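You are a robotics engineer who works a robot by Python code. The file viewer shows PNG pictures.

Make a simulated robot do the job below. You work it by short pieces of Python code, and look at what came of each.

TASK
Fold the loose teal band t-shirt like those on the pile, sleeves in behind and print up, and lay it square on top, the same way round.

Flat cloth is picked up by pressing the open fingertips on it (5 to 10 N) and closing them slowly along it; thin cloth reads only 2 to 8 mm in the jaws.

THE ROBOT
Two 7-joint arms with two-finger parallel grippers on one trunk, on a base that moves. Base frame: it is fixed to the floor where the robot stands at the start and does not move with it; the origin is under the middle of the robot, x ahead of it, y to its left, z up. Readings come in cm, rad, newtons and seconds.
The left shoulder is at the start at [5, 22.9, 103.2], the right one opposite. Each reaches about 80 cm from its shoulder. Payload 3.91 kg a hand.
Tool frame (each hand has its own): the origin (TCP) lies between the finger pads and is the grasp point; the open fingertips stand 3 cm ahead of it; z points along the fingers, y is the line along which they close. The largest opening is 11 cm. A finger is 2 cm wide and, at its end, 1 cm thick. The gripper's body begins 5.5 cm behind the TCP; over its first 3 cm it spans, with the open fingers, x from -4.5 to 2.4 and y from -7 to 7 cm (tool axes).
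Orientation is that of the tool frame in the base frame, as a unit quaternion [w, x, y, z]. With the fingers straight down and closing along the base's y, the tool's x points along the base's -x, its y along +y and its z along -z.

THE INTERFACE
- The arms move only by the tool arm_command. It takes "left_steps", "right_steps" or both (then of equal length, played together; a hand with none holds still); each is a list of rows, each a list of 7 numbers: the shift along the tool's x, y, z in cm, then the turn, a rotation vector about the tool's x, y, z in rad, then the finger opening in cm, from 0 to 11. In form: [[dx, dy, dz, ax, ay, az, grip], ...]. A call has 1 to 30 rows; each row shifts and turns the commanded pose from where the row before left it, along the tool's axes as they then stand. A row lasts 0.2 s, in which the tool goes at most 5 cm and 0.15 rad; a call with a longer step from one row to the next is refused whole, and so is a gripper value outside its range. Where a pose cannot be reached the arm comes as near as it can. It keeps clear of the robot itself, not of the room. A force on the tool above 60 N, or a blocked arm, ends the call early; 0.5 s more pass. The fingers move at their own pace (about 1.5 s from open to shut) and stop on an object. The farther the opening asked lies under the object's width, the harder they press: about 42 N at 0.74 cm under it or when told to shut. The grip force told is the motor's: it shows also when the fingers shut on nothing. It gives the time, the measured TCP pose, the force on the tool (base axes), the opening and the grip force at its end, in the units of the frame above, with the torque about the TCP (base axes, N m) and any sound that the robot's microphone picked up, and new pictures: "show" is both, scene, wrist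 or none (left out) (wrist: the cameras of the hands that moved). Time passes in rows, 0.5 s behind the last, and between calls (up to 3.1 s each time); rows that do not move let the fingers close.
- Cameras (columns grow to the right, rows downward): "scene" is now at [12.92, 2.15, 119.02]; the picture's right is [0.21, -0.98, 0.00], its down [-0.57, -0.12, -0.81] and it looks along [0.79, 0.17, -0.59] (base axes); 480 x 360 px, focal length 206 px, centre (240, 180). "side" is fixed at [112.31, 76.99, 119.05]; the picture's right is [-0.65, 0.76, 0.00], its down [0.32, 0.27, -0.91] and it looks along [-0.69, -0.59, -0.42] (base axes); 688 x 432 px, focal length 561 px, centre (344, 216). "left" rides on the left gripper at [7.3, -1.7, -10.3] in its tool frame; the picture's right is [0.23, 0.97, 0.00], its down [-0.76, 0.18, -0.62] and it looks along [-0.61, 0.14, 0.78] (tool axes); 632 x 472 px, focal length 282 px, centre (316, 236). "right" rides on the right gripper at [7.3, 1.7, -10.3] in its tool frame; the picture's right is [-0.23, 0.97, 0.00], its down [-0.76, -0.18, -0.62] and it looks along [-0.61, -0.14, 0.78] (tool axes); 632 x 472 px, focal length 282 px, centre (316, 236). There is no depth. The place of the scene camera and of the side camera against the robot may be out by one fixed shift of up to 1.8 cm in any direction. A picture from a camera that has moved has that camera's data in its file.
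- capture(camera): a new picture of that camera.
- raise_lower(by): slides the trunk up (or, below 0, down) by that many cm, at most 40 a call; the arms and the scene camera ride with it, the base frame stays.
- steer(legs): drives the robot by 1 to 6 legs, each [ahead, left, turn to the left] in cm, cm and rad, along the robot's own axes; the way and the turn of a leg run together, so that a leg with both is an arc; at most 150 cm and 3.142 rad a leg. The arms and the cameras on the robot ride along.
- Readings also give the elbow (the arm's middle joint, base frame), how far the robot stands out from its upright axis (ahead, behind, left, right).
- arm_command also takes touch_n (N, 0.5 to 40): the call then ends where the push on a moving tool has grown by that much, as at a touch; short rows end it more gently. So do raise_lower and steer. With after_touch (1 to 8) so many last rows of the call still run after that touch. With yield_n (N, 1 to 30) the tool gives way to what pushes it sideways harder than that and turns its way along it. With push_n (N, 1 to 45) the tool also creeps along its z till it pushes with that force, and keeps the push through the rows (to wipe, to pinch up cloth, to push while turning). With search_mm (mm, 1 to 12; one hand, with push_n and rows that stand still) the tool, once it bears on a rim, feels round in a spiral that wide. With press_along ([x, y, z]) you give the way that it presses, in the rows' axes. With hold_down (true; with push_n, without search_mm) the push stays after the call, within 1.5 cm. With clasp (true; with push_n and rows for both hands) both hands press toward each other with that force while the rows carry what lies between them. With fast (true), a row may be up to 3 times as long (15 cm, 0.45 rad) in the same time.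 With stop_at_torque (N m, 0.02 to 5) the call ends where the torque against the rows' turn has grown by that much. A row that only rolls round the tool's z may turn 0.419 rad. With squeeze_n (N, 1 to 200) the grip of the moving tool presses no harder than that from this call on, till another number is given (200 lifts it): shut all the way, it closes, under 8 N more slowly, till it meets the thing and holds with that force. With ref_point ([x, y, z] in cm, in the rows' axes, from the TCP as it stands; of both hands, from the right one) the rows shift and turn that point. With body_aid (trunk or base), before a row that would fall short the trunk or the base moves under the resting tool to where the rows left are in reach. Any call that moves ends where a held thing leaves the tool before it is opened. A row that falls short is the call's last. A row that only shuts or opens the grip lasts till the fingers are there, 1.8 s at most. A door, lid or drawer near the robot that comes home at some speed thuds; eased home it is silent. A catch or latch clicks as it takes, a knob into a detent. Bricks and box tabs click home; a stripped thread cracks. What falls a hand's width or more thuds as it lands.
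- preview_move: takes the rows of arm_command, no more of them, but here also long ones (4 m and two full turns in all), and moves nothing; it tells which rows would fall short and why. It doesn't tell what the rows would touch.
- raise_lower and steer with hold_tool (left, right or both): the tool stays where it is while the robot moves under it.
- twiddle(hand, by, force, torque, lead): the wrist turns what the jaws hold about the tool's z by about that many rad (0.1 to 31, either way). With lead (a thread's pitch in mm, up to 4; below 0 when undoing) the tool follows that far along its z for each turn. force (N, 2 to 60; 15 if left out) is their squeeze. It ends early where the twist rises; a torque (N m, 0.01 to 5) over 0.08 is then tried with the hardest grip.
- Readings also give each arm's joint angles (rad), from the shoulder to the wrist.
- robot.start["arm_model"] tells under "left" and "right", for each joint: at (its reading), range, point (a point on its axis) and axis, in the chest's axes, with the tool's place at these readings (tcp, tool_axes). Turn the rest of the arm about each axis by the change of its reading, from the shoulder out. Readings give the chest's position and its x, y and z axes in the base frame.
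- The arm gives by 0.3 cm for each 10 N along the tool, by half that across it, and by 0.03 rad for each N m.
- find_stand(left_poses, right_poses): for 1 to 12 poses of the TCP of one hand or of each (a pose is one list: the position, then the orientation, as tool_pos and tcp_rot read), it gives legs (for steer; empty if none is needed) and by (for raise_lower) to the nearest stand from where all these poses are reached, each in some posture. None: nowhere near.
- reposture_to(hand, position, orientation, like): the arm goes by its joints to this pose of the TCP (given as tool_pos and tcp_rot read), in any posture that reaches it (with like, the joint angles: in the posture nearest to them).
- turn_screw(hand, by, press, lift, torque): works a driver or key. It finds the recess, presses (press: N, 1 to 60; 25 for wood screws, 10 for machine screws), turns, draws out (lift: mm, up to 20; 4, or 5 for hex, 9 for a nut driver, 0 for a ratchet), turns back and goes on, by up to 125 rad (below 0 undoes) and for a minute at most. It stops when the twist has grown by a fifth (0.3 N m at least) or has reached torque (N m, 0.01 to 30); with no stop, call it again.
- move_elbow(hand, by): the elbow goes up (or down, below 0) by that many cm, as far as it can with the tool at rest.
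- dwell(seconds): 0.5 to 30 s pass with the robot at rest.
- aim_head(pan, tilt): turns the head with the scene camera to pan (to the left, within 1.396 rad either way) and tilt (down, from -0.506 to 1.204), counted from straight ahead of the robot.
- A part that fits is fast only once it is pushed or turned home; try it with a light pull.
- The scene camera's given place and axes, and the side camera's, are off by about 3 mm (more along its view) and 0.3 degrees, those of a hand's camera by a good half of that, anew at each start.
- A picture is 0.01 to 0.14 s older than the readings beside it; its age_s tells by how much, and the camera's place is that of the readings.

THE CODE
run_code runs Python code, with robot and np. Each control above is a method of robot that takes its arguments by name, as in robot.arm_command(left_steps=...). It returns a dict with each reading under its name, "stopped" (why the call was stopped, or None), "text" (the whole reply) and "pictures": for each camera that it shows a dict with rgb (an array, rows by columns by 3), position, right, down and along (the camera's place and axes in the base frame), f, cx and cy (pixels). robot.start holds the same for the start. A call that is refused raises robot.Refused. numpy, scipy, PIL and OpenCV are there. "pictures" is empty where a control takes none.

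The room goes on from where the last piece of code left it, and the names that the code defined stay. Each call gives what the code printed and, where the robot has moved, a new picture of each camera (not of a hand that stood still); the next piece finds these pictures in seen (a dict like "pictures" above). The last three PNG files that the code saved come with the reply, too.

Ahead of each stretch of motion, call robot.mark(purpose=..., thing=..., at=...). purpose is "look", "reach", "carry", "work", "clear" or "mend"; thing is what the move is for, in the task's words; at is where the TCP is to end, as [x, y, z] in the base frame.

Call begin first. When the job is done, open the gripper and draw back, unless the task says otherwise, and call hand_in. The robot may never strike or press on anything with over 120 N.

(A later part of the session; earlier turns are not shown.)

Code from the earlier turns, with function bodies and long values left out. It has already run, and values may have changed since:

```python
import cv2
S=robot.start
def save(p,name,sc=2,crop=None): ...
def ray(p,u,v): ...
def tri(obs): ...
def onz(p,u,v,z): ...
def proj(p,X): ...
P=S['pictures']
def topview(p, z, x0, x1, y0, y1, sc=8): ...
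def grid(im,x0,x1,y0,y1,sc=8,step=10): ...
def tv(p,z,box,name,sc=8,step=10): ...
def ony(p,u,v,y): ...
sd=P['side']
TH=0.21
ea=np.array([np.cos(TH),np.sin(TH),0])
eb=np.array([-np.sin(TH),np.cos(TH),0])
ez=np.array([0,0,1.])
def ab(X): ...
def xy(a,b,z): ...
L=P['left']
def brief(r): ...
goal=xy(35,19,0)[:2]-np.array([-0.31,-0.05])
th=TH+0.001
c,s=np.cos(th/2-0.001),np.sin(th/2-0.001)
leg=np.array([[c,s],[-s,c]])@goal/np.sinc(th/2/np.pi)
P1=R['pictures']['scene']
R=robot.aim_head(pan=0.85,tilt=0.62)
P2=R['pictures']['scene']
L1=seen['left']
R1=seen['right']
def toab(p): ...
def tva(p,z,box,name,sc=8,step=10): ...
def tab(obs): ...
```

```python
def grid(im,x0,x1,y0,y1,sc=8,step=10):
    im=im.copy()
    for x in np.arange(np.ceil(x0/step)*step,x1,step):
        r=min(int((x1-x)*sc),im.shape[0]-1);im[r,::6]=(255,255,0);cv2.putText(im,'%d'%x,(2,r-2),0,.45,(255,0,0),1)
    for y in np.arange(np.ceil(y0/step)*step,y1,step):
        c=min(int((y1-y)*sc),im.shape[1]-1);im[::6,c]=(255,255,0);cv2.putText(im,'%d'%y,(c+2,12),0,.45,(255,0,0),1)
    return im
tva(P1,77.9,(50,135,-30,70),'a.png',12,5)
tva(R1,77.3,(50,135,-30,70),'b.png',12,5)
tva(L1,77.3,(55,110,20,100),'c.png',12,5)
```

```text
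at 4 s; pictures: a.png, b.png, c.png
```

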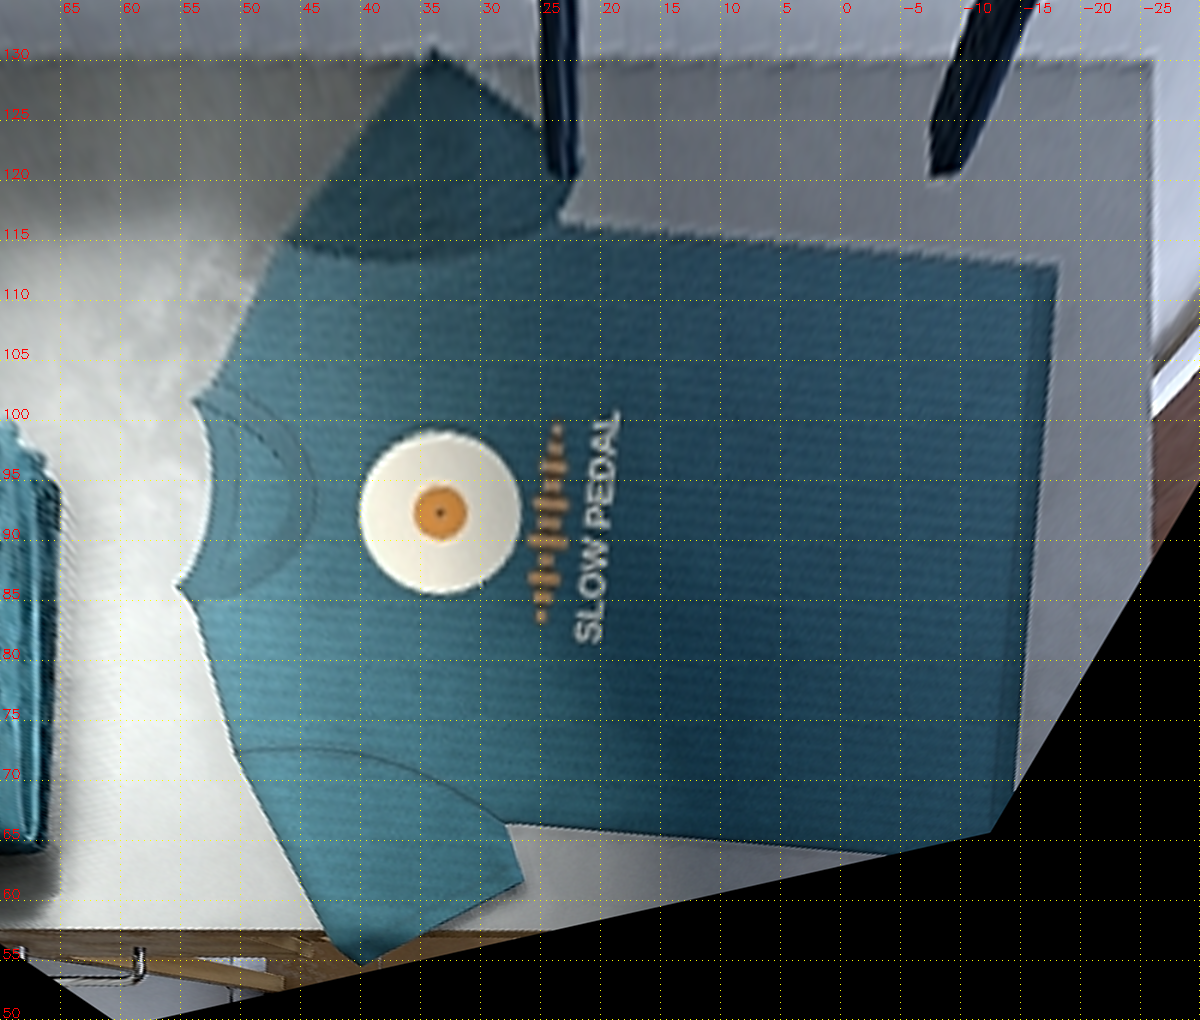

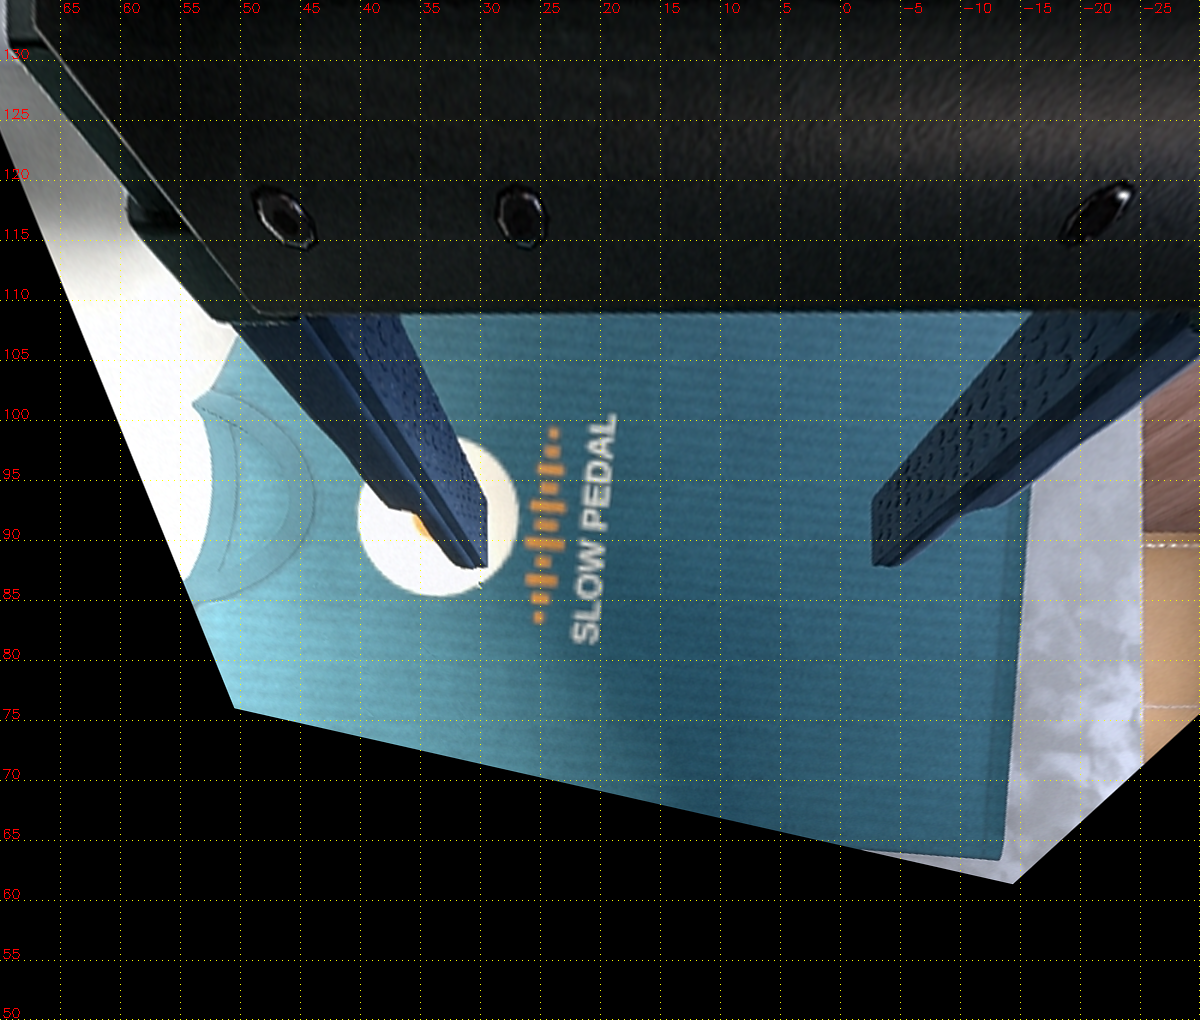

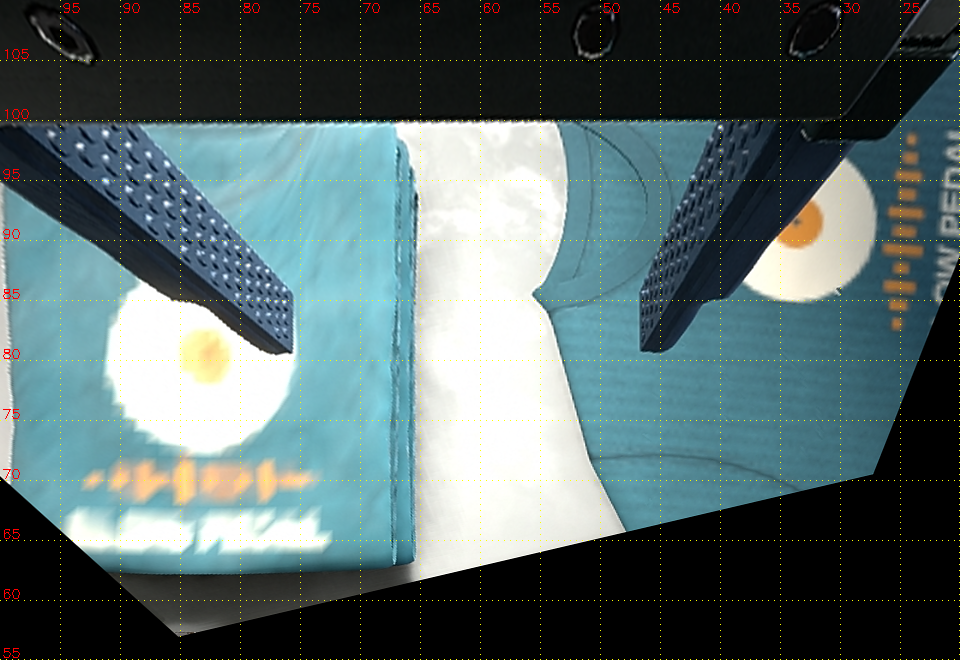

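```python
from scipy.spatial.transform import Rotation as Rot, Slerp
from scipy.optimize import least_squares
AM=S['arm_model']
def fk(h,q):
    m=AM[h];Rm=np.eye(3);t=np.zeros(3);pts=[]
    for i in range(7):
        p=np.array(m['point'][i]);ax=np.array(m['axis'][i]);ax=ax/np.linalg.norm(ax)
        pts.append(Rm@p+t)
        Ri=Rot.from_rotvec(ax*(q[i]-m['at'][i])).as_matrix()
        t=t+Rm@(p-Ri@p);Rm=Rm@Ri
    return Rm@np.array(m['tcp'])+t, Rm@np.array(m['tool_axes']).T, np.array(pts)
def ori(yaw,tilt=0,tdir=0):
    # table frame; yaw of tool x (deg); fingers lean by tilt (deg) toward direction tdir (deg)
    y=np.radians(yaw);x=np.array([np.cos(y),np.sin(y),0]);z=np.array([0,0,-1.]);M=np.stack([x,np.cross(z,x),z],1)
    d=np.array([np.cos(np.radians(tdir)),np.sin(np.radians(tdir)),0])
    return Rot.from_rotvec(np.cross(z,d)*np.radians(tilt)).as_matrix()@M
def Rz(a): return Rot.from_rotvec([0,0,a]).as_matrix()
def iks(h,pos,M,base,q0=None,n=30,seed=0):
    # base=(a,b,heading rel. table,chest z)
    Rb=Rz(base[2]);p=Rb.T@(np.array(pos)-np.array([base[0],base[1],base[3]]));Mt=Rb.T@M
    rg=np.array(AM[h]['range']);rs=np.random.RandomState(seed);out=[]
    for k in range(n if q0 is None else 1):
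        qi=rs.uniform(rg[:,0],rg[:,1]) if q0 is None else np.clip(q0,rg[:,0]+1e-3,rg[:,1]-1e-3)
        def f(q):
            a,b,_=fk(h,q);return np.r_[a-p,20*Rot.from_matrix(b@Mt.T).as_rotvec(),0.05*(q-qi),0.05*(q-rg.mean(1))/(rg[:,1]-rg[:,0])*2]
        r=least_squares(f,qi,bounds=(rg[:,0],rg[:,1]),max_nfev=60)
        e=np.linalg.norm(r.fun[:6]);el=Rb@fk(h,r.x)[2][3]+np.array([base[0],base[1],base[3]])
        if e<0.3 or q0 is not None: out.append((np.round(r.x,2),np.round(el,0),round(e,2)))
    return out
C0=np.array([91.9,33.6]);an=0.078;U=np.array([np.sin(an),np.cos(an)]);Wv=np.array([np.cos(an),-np.sin(an)])
gL=C0+15.3*U-14*Wv;gR=C0-46.7*U-14*Wv;print(gL,gR)
base=(35.3,19.4,0.007,103.2)
for s in sorted(iks('right',[*gR,80.3],ori(-94.5),base),key=lambda s:s[0][4]): print(s)
print()
for s in sorted(iks('left',[*gL,80.3],ori(85.5),base,n=15),key=lambda s:s[0][4]): print(s)
```

```text
[79.13475667 49.94437404] [ 74.30365889 -11.86711756]
(array([ 2.23, -0.4 ,  2.51,  2.05, -1.96, -0.79, -2.67]), array([ 64.,   8., 120.]), np.float64(0.0))
(array([ 0.76,  1.13, -0.74,  2.05, -1.82,  1.77,  2.41]), array([ 52., -31.,  94.]), np.float64(0.0))
(array([ 1.06,  1.22, -1.11,  2.05, -1.73,  1.63,  2.44]), array([ 52., -32.,  98.]), np.float64(0.0))
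(array([ 1.23,  1.24, -1.31,  2.05, -1.7 ,  1.56,  2.45]), array([ 52., -32., 100.]), np.float64(0.0))
(array([ 1.59,  1.25, -1.72,  2.05, -1.63,  1.45,  2.46]), array([ 52., -32., 103.]), np.float64(0.0))
(array([-0.64,  2.57,  0.07,  2.05, -0.95,  0.62,  2.2 ]), array([ 58., -20., 123.]), np.float64(0.0))
(array([-0.64,  2.57,  0.07,  2.05, -0.95,  0.62,  2.2 ]), array([ 58., -20., 123.]), np.float64(0.0))
(array([ 2.27, -0.35,  2.57,  2.05,  1.11,  0.74,  0.51]), array([ 64.,   6., 121.]), np.float64(0.0))
(array([ 2.27, -0.35,  2.57,  2.05,  1.11,  0.74,  0.51]), array([ 64.,   6., 121.]), np.float64(0.0))
(array([ 0.51,  0.93, -0.37,  2.05,  1.15, -2.01, -0.81]), array([ 52., -28.,  87.]), np.float64(0.0))
(array([ 0.51,  0.93, -0.37,  2.05,  1.15, -2.01, -0.81]), array([ 52., -28.,  87.]), np.float64(0.0))
(array([ 0.66,  1.08, -0.61,  2.05,  1.27, -1.84, -0.75]), array([ 52., -30.,  92.]), np.float64(0.0))
(array([ 0.73,  1.12, -0.7 ,  2.05,  1.31, -1.79, -0.73]), array([ 52., -31.,  93.]), np.float64(0.0))
(array([-0.68,  2.36,  0.22,  2.05,  1.95, -0.81, -0.79]), array([ 56., -25., 119.]), np.float64(0.0))

(array([ 2.17, -0.4 ,  2.51,  1.85, -2.06, -0.85, -2.64]), array([ 65.,  31., 118.]), np.float64(0.0))
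(array([ 0.92,  0.98, -0.85,  1.85, -1.87,  1.8 ,  2.19]), array([55., 67., 93.]), np.float64(0.0))
(array([ 1.68,  1.08, -1.84,  1.85, -1.56,  1.4 ,  2.25]), array([ 56.,  69., 105.]), np.float64(0.0))
(array([ 2.18, -0.4 ,  2.51,  1.85,  1.08,  0.85,  0.5 ]), array([ 65.,  31., 118.]), np.float64(0.0))
(array([ 0.87,  0.95, -0.78,  1.85,  1.24, -1.84, -0.96]), array([55., 67., 92.]), np.float64(0.0))
(array([ 0.87,  0.96, -0.79,  1.85,  1.25, -1.83, -0.96]), array([55., 67., 92.]), np.float64(0.0))
at 4 s; pictures: none, as the robot has not moved
```

```python
def q2M(q): return Rot.from_quat([q[1],q[2],q[3],q[0]]).as_matrix()
def M2q(M): q=Rot.from_matrix(M).as_quat();return [float(q[3]),float(q[0]),float(q[1]),float(q[2])]
RT=Rz(TH)
def cur(h,r=None):
    r=r or R;return ab(r[h+'_tool_pos']),RT.T@q2M(r[h+'_tcp_rot']),r[h+'_opening']
def torows(p0,M0,poses):
    rows=[];p=np.array(p0,float);M=M0
    for P_,M_,g in poses:
        d=M.T@(np.array(P_)-p);rv=Rot.from_matrix(M.T@M_).as_rotvec()
        rows.append([*map(float,d),*map(float,rv),float(np.clip(g,0,11))]);p=np.array(P_,float);M=M_
    return rows
from scipy.interpolate import PchipInterpolator
def path(h,keys,g0=None,start=None):
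    # keys: (row index,pos,M,grip); smooth curve through them
    p0,M0,gg=start or cur(h)
    if g0 is None: g0=gg
    ts=[0]+[k[0] for k in keys];ps=np.array([p0]+[np.array(k[1],float) for k in keys])
    t=np.arange(1,ts[-1]+1)
    pp=PchipInterpolator(ts,ps)(t) if len(ts)>2 else p0+(ps[1]-p0)*(t/ts[-1])[:,None]
    MM=Slerp(ts,Rot.from_matrix([M0]+[k[2] for k in keys]))(t).as_matrix()
    g=np.interp(t,ts,[g0]+[k[3] for k in keys])
    return torows(p0,M0,list(zip(pp,MM,g)))
def chk(rows): a=np.array(rows);return len(a),round(np.linalg.norm(a[:,:3],axis=1).max(),2),round(np.linalg.norm(a[:,3:6],axis=1).max(),3)
def mark(pu,th,p): robot.mark(purpose=pu,thing=th,at=xy(*p).round(1).tolist())
SH='loose teal t-shirt'
yaw0=90-np.degrees(an)
ML=ori(yaw0);MR=ori(yaw0-180)
robot.mark(purpose='look',thing=SH,at=R['right_tool_pos'])
R=robot.aim_head(pan=0.0,tilt=0.85)
mark('reach',SH+': hem at the near fold line',[*gR,92])
R=robot.reposture_to(hand='right',position=xy(*gR,92).tolist(),orientation=M2q(RT@MR),like=[1.5,1.2,-1.7,2.0,1.5,-1.5,-0.7]);brief(R)
rl=path('left',[(8,[gL[0]-1,gL[1]+1,90],ori(yaw0+25),6),(12,[*gL,83],ML,5)])
rr=path('right',[(8,[*gR,86],MR,6),(12,[*gR,83],MR,5)])
print(chk(rl),chk(rr));print(robot.preview_move(left_steps=rl,right_steps=rr)['text'])
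```

```text
stopped None t 10.7
left ab [ 71.86  58.12 101.48] F [0.5, -0.1, -0.1] open 11.0 gf 0.0 elbow [ 44.4  69.6 117.3] q [-0.176, 2.037, 0.436, 1.869, 2.08, -1.648, 0.452]
right ab [ 74.28 -11.85  92.04] F [-0.1, 0.0, -0.1] open 11.0 gf 0.0 elbow [ 52.8 -32.  105.1] q [1.716, 1.232, -1.471, 2.026, 1.723, -1.759, -0.675]
base ab [35.3 19.4] 0.217 chest z 103.15 out [46.0, 30.0, 57.0, 58.0]
(12, np.float64(2.11), np.float64(0.151)) (12, np.float64(0.76), np.float64(0.001))
every row is in reach
at 11 s; pictures: scene, right, side
```

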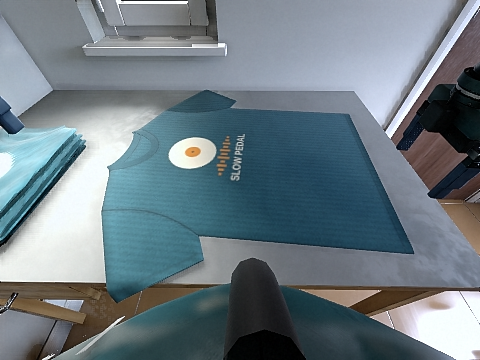

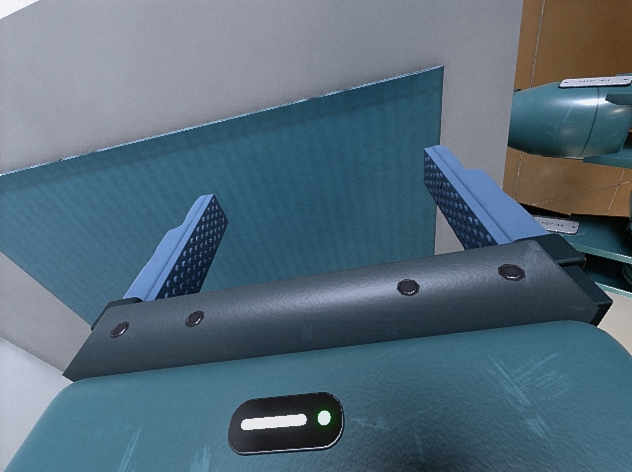

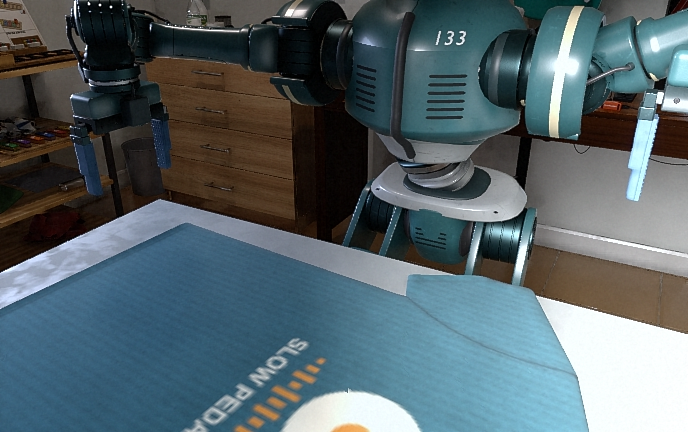

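```python
R2=seen['right']
print(tab([(R2,444,66),(R1,25,20)]), np.round(ab(onz(R2,444,66,77.3)),2), np.round(ab(onz(R2,0,175,77.3)),2))
rl=path('left',[(9,[gL[0]-1,gL[1]+1,89],ori(yaw0+23),6),(13,[*gL,82.5],ML,5)])
rr=path('right',[(9,[*gR,85.5],MR,6),(13,[*gR,82.5],MR,5)])
print(chk(rl),chk(rr))
mark('reach',SH+': shoulder and hem at the near fold line',[*gL,80.3])
R=robot.arm_command(left_steps=rl,right_steps=rr);brief(R)
```

```text
(array([ 63.5 , -12.97,  77.56]), array([0.17, 0.17])) [ 63.6 -12.9  77.3] [104.85 -16.39  77.3 ]
(13, np.float64(1.95), np.float64(0.138)) (13, np.float64(0.76), np.float64(0.0))
stopped None t 14.1
left ab [79.17 49.93 82.5 ] F [0.1, -0.1, 0.1] open 4.95 gf 0.1 elbow [ 57.2  65.8 114.2] q [-0.92, 2.244, 0.649, 1.855, 1.871, -1.119, -0.953]
right ab [ 74.39 -11.83  82.47] F [0.2, 0.0, -0.1] open 5.0 gf 0.1 elbow [ 52.4 -32.2 102.5] q [1.511, 1.251, -1.56, 2.063, 1.527, -1.545, -0.675]
base ab [35.3 19.4] 0.217 chest z 103.15 out [50.0, 30.0, 54.0, 58.0]
at 14 s; pictures: scene, right, left, side
```

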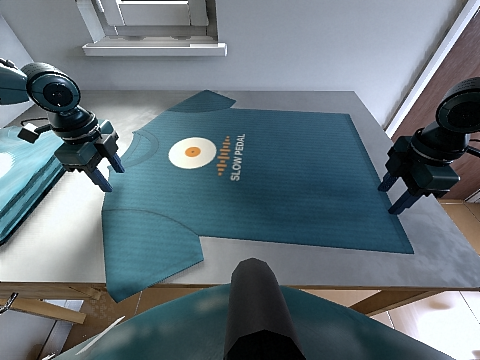

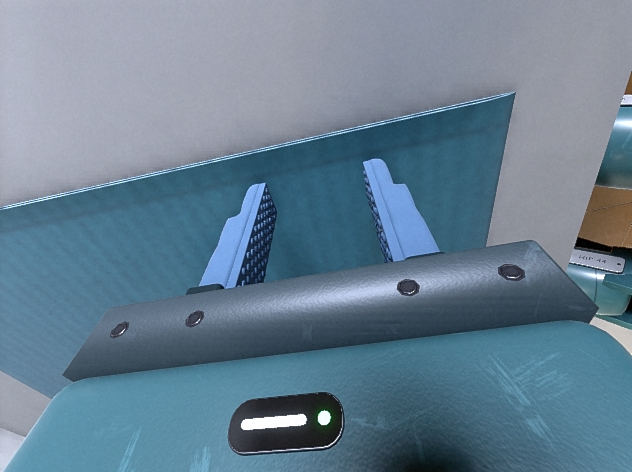

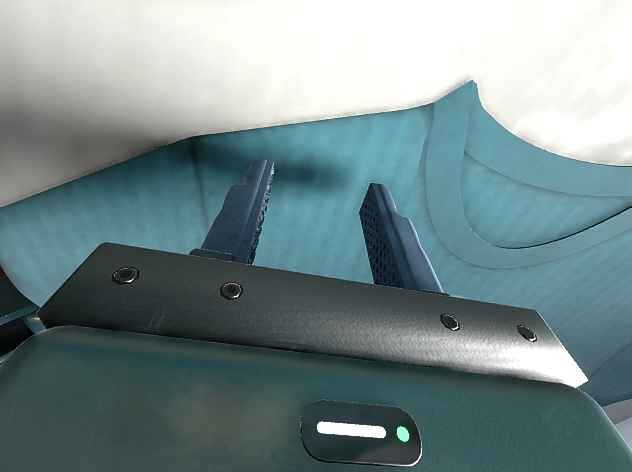

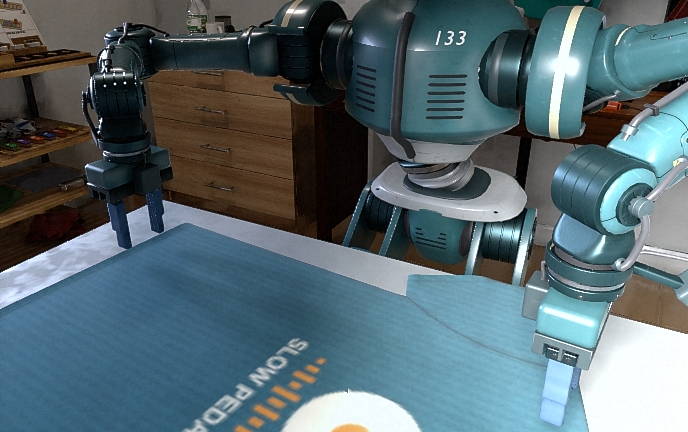

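```python
L3=seen['left'];R3=seen['right'];Sc3=seen['scene']
print('hem corner',tab([(R3,515,92.5),(R2,444,66),(R1,25,20)]))
print('neck pt',tab([(L3,473.5,79.5),(L1,277,195.5)]))
for uv in[(473.5,79.5),(433,103),(300,124),(191,137)]: print(np.round(ab(onz(L3,*uv,77.5)),2))
for uv in[(515,92.5),(300,140),(0,207)]: print(np.round(ab(onz(R3,*uv,77.5)),2))
save(R3,'a.png',4,(330,70,540,200))
```

```text
hem corner (array([ 63.53, -13.02,  77.44]), array([0.13, 0.14, 0.23]))
neck pt (array([88.56, 55.45, 72.25]), array([0.09, 0.09]))
[85.95 55.84 77.5 ]
[84.45 54.54 77.5 ]
[77.91 52.48 77.5 ]
[72.11 50.89 77.5 ]
[ 63.7 -13.1  77.5]
[ 74.65 -14.05  77.5 ]
[ 94.55 -15.74  77.5 ]
at 14 s; pictures: a.png
```

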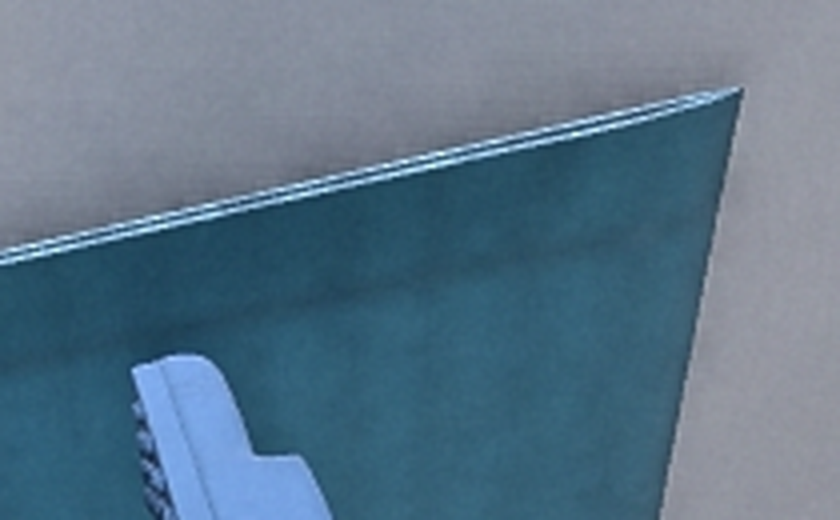

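```python
mark('reach',SH+': shoulder and hem at the near fold line',[*gL,80.3])
dn=[[0,0,0.5,0,0,0,5]]*6
R=robot.arm_command(left_steps=dn,right_steps=dn,touch_n=2.5);brief(R)
def pinchrows(g0,step=0.4,pre=4,post=3):
    return [[0,0,0,0,0,0,g0]]*pre+[[0,0,0,0,0,0,float(g)] for g in np.arange(g0-step,0.19,-step)]+[[0,0,0,0,0,0,0]]*post
mark('work',SH+': pinch the near fold line',[*gL,80.3])
pr=pinchrows(5.0)
R=robot.arm_command(left_steps=pr,right_steps=pr,push_n=7);brief(R);print(R['text'])
```

```text
stopped stopped in row 6 (left hand): the force on the tool changed by as much as was asked; the commanded pose now lies on the row's line, as far along as the tool got t 15.8
left ab [79.2  49.91 80.58] F [-0.1, 0.0, 2.0] open 4.95 gf 0.0 elbow [ 57.8  65.6 113.5] q [-0.963, 2.257, 0.637, 1.848, 1.847, -1.073, -0.941]
right ab [ 74.38 -11.88  80.52] F [0.3, -0.2, 1.1] open 5.0 gf 0.1 elbow [ 52.4 -32.2 101.9] q [1.468, 1.248, -1.576, 2.056, 1.487, -1.499, -0.675]
base ab [35.3 19.4] 0.217 chest z 103.14 out [50.0, 30.0, 54.0, 58.0]
stopped None t 29.6
left ab [79.13 49.86 80.51] F [-0.3, -1.6, 8.1] open 0.42 gf 8.5 elbow [ 57.7  65.7 113.5] q [-0.962, 2.251, 0.634, 1.855, 1.841, -1.061, -0.937]
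right ab [ 74.38 -11.89  80.43] F [-0.7, 0.8, 6.3] open 0.5 gf 5.1 elbow [ 52.4 -32.2 101.9] q [1.459, 1.251, -1.569, 2.053, 1.491, -1.491, -0.682]
base ab [35.3 19.4] 0.217 chest z 103.15 out [50.0, 30.0, 54.0, 58.0]
time_s: 29.6
left_tool_pos: [67.0, 65.26, 80.51]
left_tcp_rot: [0.003, 0.658, 0.753, 0.001]
left_force: [-0.3, -1.6, 8.1]
left_mean force: [-0.08, -0.87, 6.87]
left_ft_torque: [-0.01, 0.02, -0.03]
left_opening: 0.42
left_gripper_force: 8.5
left_joint angles: [-0.962, 2.251, 0.634, 1.855, 1.841, -1.061, -0.937]
left_elbow: [42.71, 76.31, 113.52]
right_tool_pos: [75.22, 3.88, 80.43]
right_tcp_rot: [-0.002, 0.753, -0.658, 0.001]
right_force: [-0.7, 0.8, 6.3]
right_mean force: [-0.11, -0.22, 6.73]
right_ft_torque: [0.02, 0.06, -0.01]
right_opening: 0.5
right_gripper_force: 5.1
right_joint angles: [1.459, 1.251, -1.569, 2.053, 1.491, -1.491, -0.682]
right_elbow: [58.0, -20.61, 101.9]
left joints allow a turn about the tool's z of: [2.094, -4.014]
right joints allow a turn about the tool's z of: [3.665, -2.269]
trunk travel left (down, up): [-25.2, 25.1]
robot x, y, heading: [30.43, 26.37, 0.217]
stands out: [50.0, 30.0, 54.0, 58.0]
chest position: [30.52, 26.24, 103.15]
chest axes: [[0.9763, 0.2164, 0.0011], [-0.2164, 0.9763, 0.0001], [-0.0011, -0.0003, 1.0]]
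head pan, tilt: [0.0, 0.848]
at 30 s; pictures: scene, right, left, side
```

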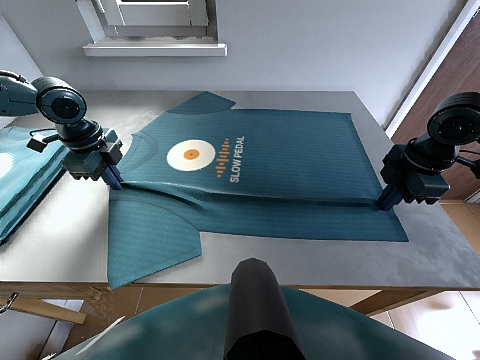

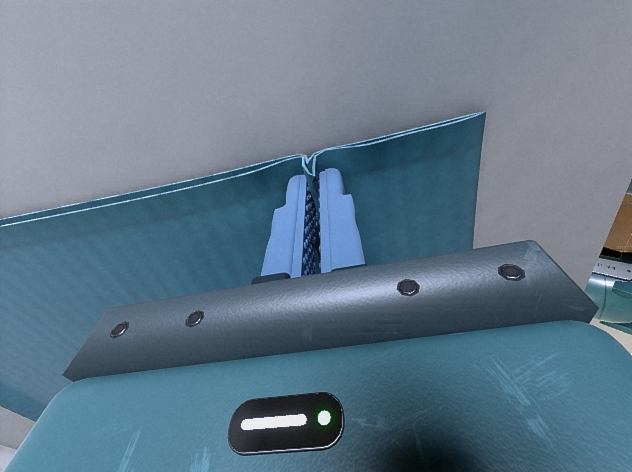

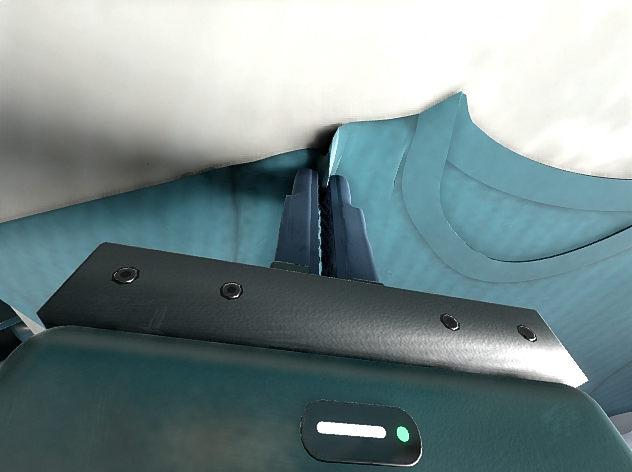

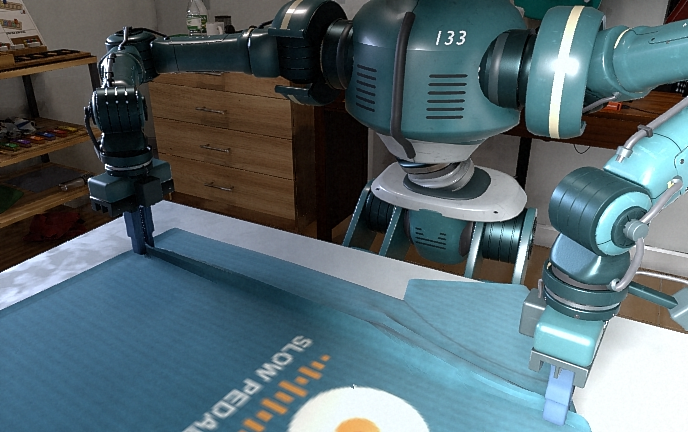

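```python
save(seen['right'],'a.png',6,(230,110,400,230))
mark('work',SH+': lift the near fold line',[*gL,92.5])
R=robot.raise_lower(by=12);brief(R)
```

```text
stopped None t 31.7
left ab [79.13 49.86 92.07] F [0.7, -1.0, -0.6] open 0.4 gf 6.6 elbow [ 57.8  65.6 125.4] q [-0.967, 2.257, 0.628, 1.854, 1.84, -1.056, -0.934]
right ab [ 74.4  -11.84  92.08] F [0.3, 0.6, -0.6] open 0.35 gf 41.6 elbow [ 52.5 -32.2 113.8] q [1.466, 1.246, -1.585, 2.054, 1.484, -1.491, -0.674]
base ab [35.3 19.4] 0.217 chest z 115.02 out [50.0, 30.0, 54.0, 58.0]
at 32 s; pictures: scene, right, left, side, a.png
```

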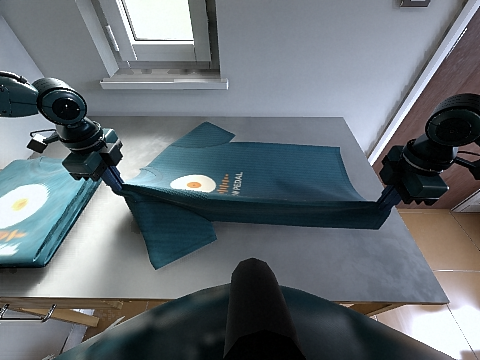

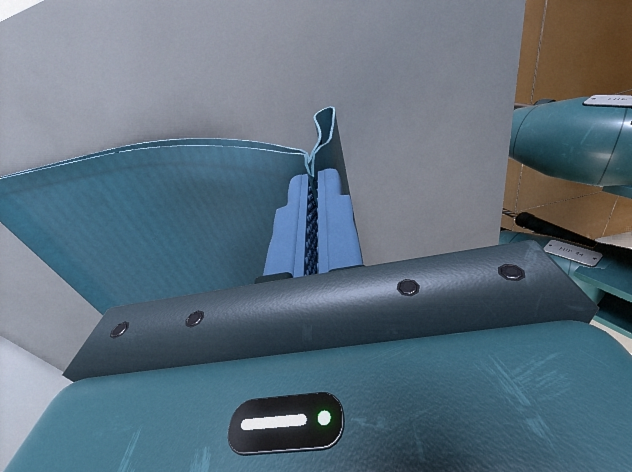

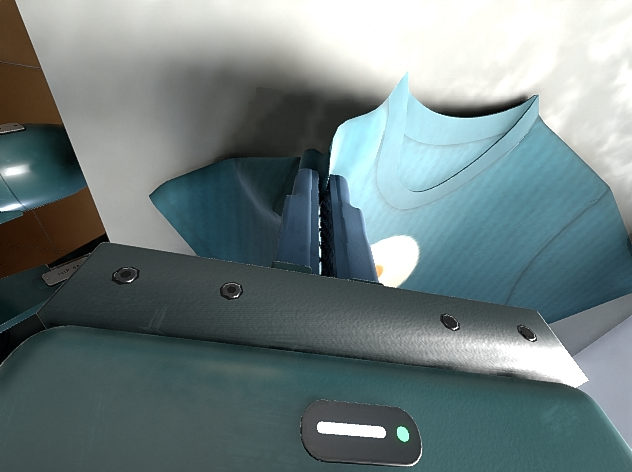

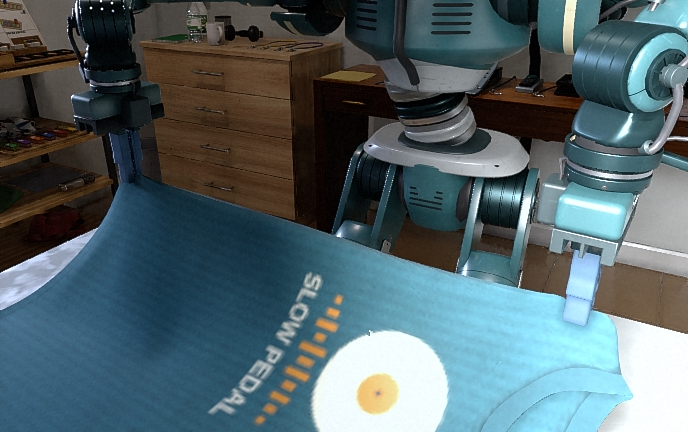

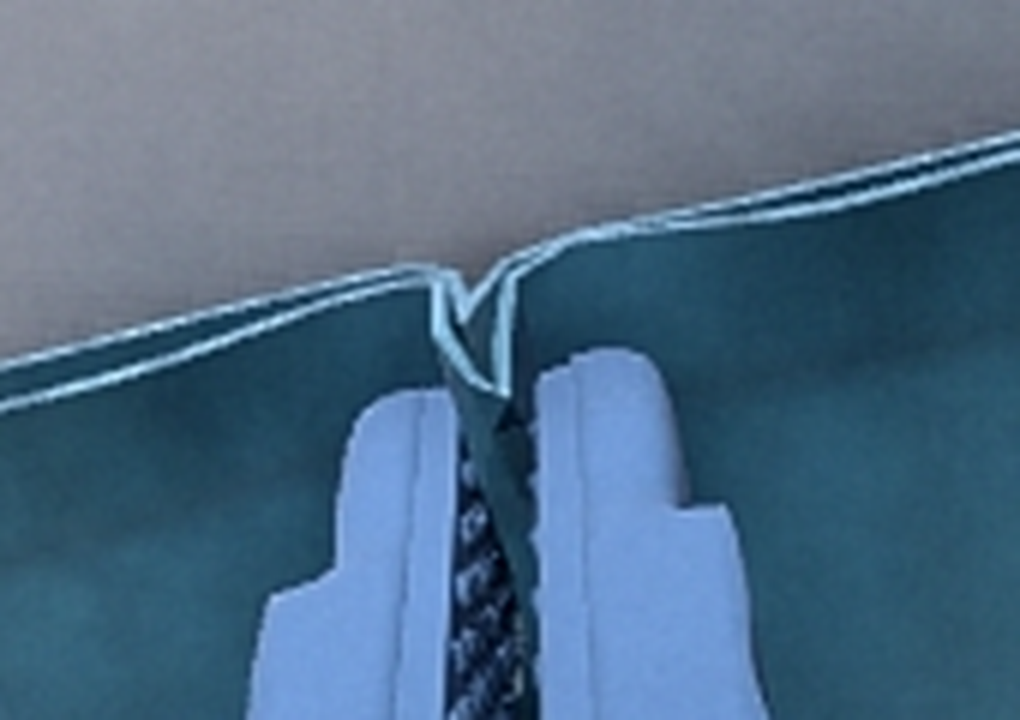

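```python
D=np.linalg.norm(cur('left')[0][:2]-cur('right')[0][:2]);print(D)
def pair(a,b,z,ang,tilt,D,tdir=0):
    # middle of the held line, its angle (rad, toward +a at the collar end), lean of the fingers
    u=np.array([np.sin(ang),np.cos(ang)]);c=np.array([a,b]);y=90-np.degrees(ang)
    return ([*(c+u*D/2),z],ori(y,tilt,tdir-np.degrees(ang))),([*(c-u*D/2),z],ori(y-180,tilt,tdir-np.degrees(ang)))
def both(keys,g0=None):
    kl=[(k[0],*k[1][0],k[2]) for k in keys];kr=[(k[0],*k[1][1],k[2]) for k in keys]
    return path('left',kl,g0),path('right',kr,g0)
rl,rr=both([(5,pair(83,19,101,0.07,4,D),0),(11,pair(92,19,106,0.05,10,D),0)],0)
print(chk(rl),chk(rr),robot.preview_move(left_steps=rl,right_steps=rr)['text'])
mark('work',SH+': lift till the near sleeve hangs',[93.5,50,106])
R=robot.arm_command(left_steps=rl,right_steps=rr);brief(R)
```

```text
61.87973658638182
(11, np.float64(2.45), np.float64(0.018)) (11, np.float64(2.46), np.float64(0.018)) every row is in reach
stopped None t 35.3
left ab [ 93.61  49.82 106.04] F [0.1, -1.0, -0.5] open 0.4 gf 7.1 elbow [ 62.1  59.8 128.4] q [-0.974, 2.501, 0.833, 1.26, 2.068, -1.251, -1.227]
right ab [ 90.45 -11.98 106.1 ] F [0.4, 0.1, -0.4] open 0.35 gf 42.2 elbow [ 61.6 -26.2 117.9] q [1.693, 0.892, -1.445, 1.454, 1.522, -1.653, -0.955]
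base ab [35.3 19.4] 0.217 chest z 115.07 out [63.0, 30.0, 47.0, 52.0]
at 36 s; pictures: scene, right, left, side
```

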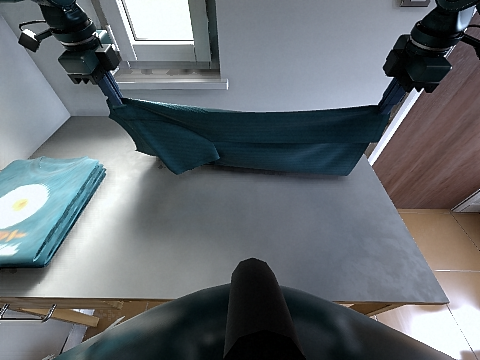

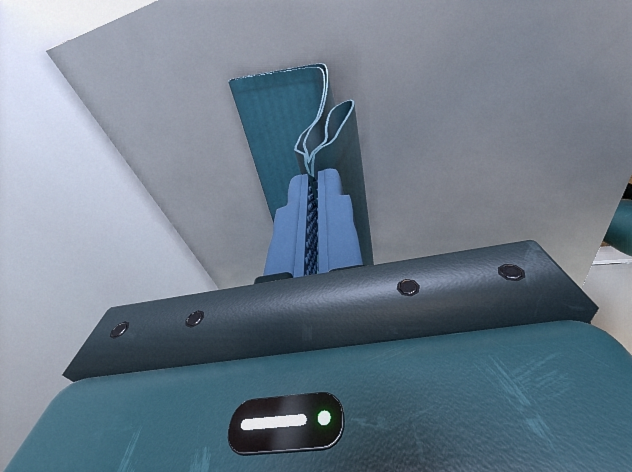

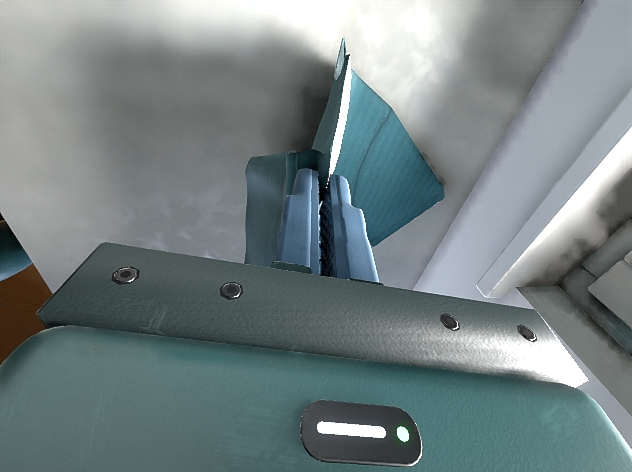

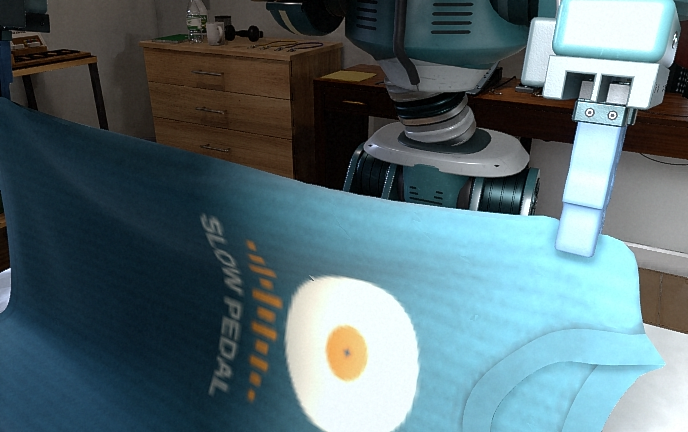

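```python
Sc=seen['scene']
save(Sc,'a.png',4,(80,70,410,200))
def ona(p,u,v,a):
    o,d=ray(toab(p),u,v);return np.round(o+d*(a-o[0])/d[0],1)
for uv in[(125,99),(180,106),(250,112),(320,110),(377,105),(177,174),(220,157),(379,141),(215,141)]: print(uv,ona(Sc,*uv,91.5))
print(tab([(Sc,177,174),(seen['left'],247,158)]))
```

```text
(125, 99) [ 91.5  45.7 106. ]
(180, 106) [ 91.5  33.6 104.3]
(250, 112) [ 91.5  17.4 102.9]
(320, 110) [ 91.5   1.1 103.5]
(377, 105) [ 91.5 -11.5 104.8]
(177, 174) [91.5 39.6 81.3]
(220, 157) [91.5 25.5 88.6]
(379, 141) [ 91.5 -17.1  94.6]
(215, 141) [91.5 26.4 94.3]
(array([90.89, 40.21, 81.04]), array([0.87, 0.87]))
at 36 s; pictures: a.png
```

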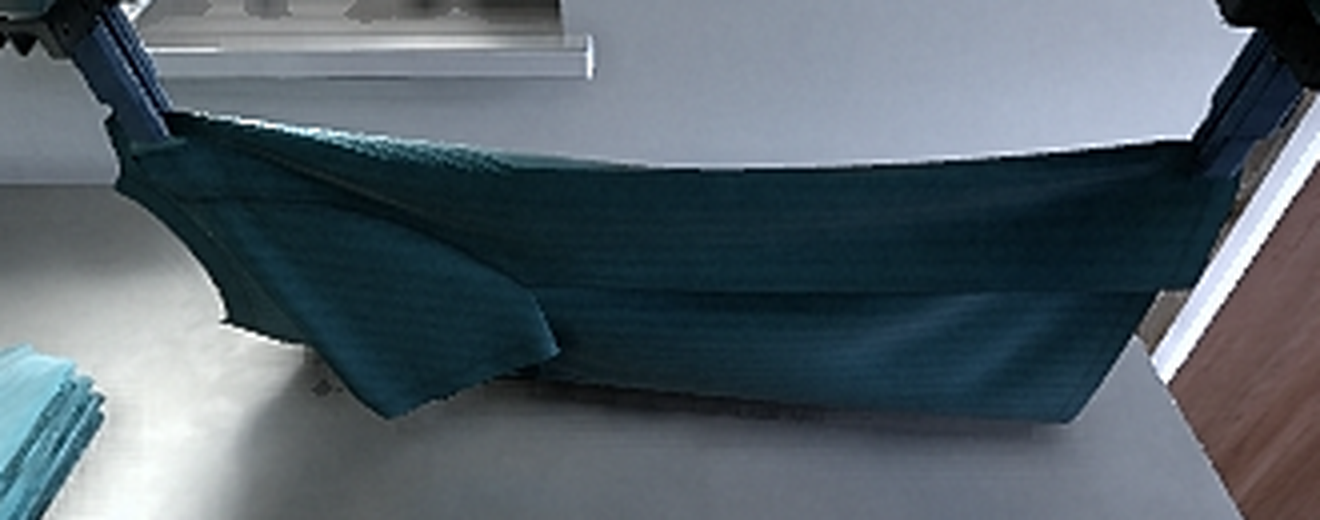

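```python
D2=D+0.5
keys=[(3,pair(91,19,102.5,0.045,11,D2),0),(7,pair(85,19,98.5,0.035,14,D2),0),(12,pair(78,19,92,0.02,19,D2),0),(15,pair(74.5,19,89,0.015,22,D2),0),(20,pair(67.5,19,85,0.005,28,D2),0),(25,pair(62.5,19,81.6,0.0,33,D2),0)]
rl,rr=both(keys,0)
pv=robot.preview_move(left_steps=rl,right_steps=rr)['text'];print(chk(rl),chk(rr),pv)
if pv.startswith('every row'):
    mark('work',SH+': lay the near side in behind',[62.5,50.2,81.6])
    R=robot.arm_command(left_steps=rl,right_steps=rr);brief(R)
```

```text
(25, np.float64(2.11), np.float64(0.021)) (25, np.float64(1.98), np.float64(0.021)) every row is in reach
stopped None t 42.6
left ab [62.57 50.02 81.5 ] F [0.8, -1.3, 0.2] open 0.4 gf 6.7 elbow [ 44.5  73.  115.3] q [-1.087, 1.698, 0.066, 2.51, -0.031, -0.944, 0.145]
right ab [ 62.38 -12.21  81.56] F [0.8, 1.1, -0.2] open 0.33 gf 41.6 elbow [ 40.9 -34.6 114.3] q [0.915, 1.611, -1.902, 2.51, 0.017, -0.902, -0.016]
base ab [35.3 19.4] 0.217 chest z 115.15 out [30.0, 30.0, 60.0, 60.0]
at 43 s; pictures: scene, right, left, side
```

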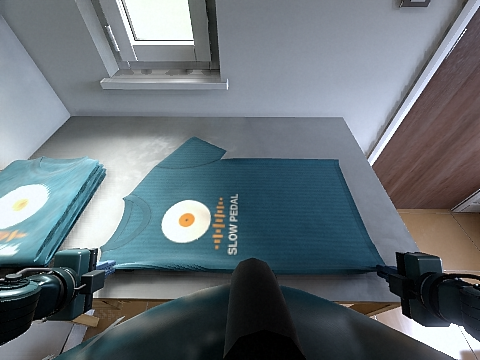

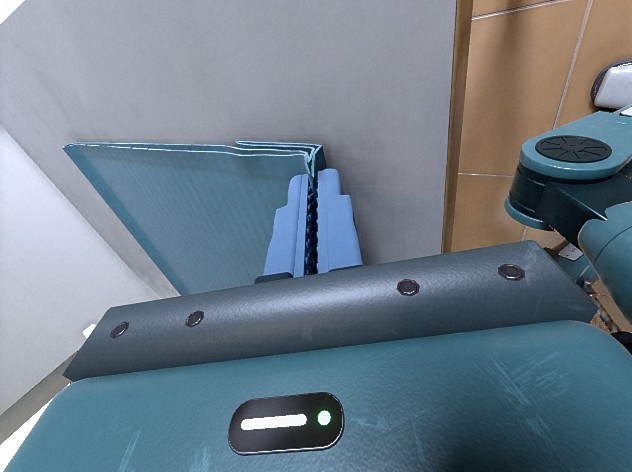

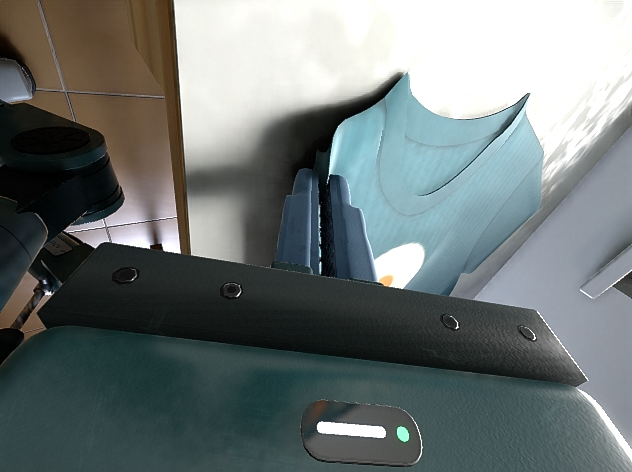

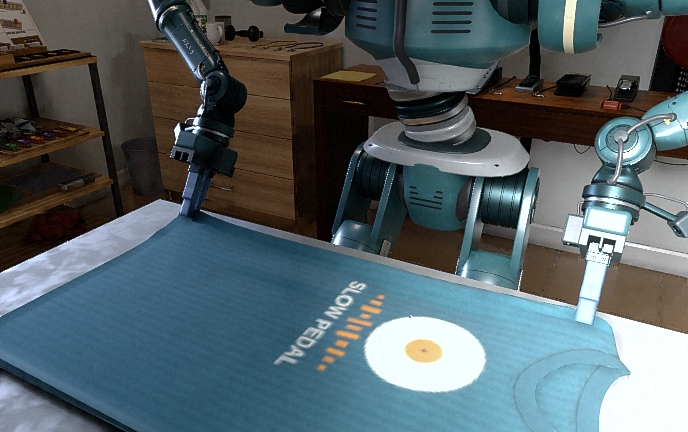

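```python
Sc4=seen['scene'];Sd4=seen['side']
tva(Sc4,78.2,(55,125,-25,70),'a.png',12,5)
tva(Sd4,78.2,(55,125,-25,70),'b.png',12,5)
print('scene3 hem corner',np.round(ab(onz(Sc3,413,253.5,78.0)),2), 'print',np.round(ab(onz(Sc3,192.5,152,78.0)),2))
print(tab([(Sc4,186.5,220),(Sd4,424,350.5)]))
print('far hem corner',np.round(ab(onz(seen['right'],63,148,77.5)),2),'flap edge',np.round(ab(onz(seen['right'],235,143,77.5)),2))
print('neck pts',np.round(ab(onz(seen['left'],408,71,77.9)),2),np.round(ab(onz(seen['left'],529,93,77.7)),2))
```

```text
scene3 hem corner [ 63.08 -13.54  78.  ] print [92.06 33.33 78.  ]
(array([76.56, 34.77, 78.6 ]), array([0.31, 0.31]))
far hem corner [107.21 -13.03  77.5 ] flap edge [ 71.04 -14.1   77.5 ]
neck pts [69.08 55.93 77.9 ] [84.86 56.13 77.7 ]
at 43 s; pictures: a.png, b.png
```

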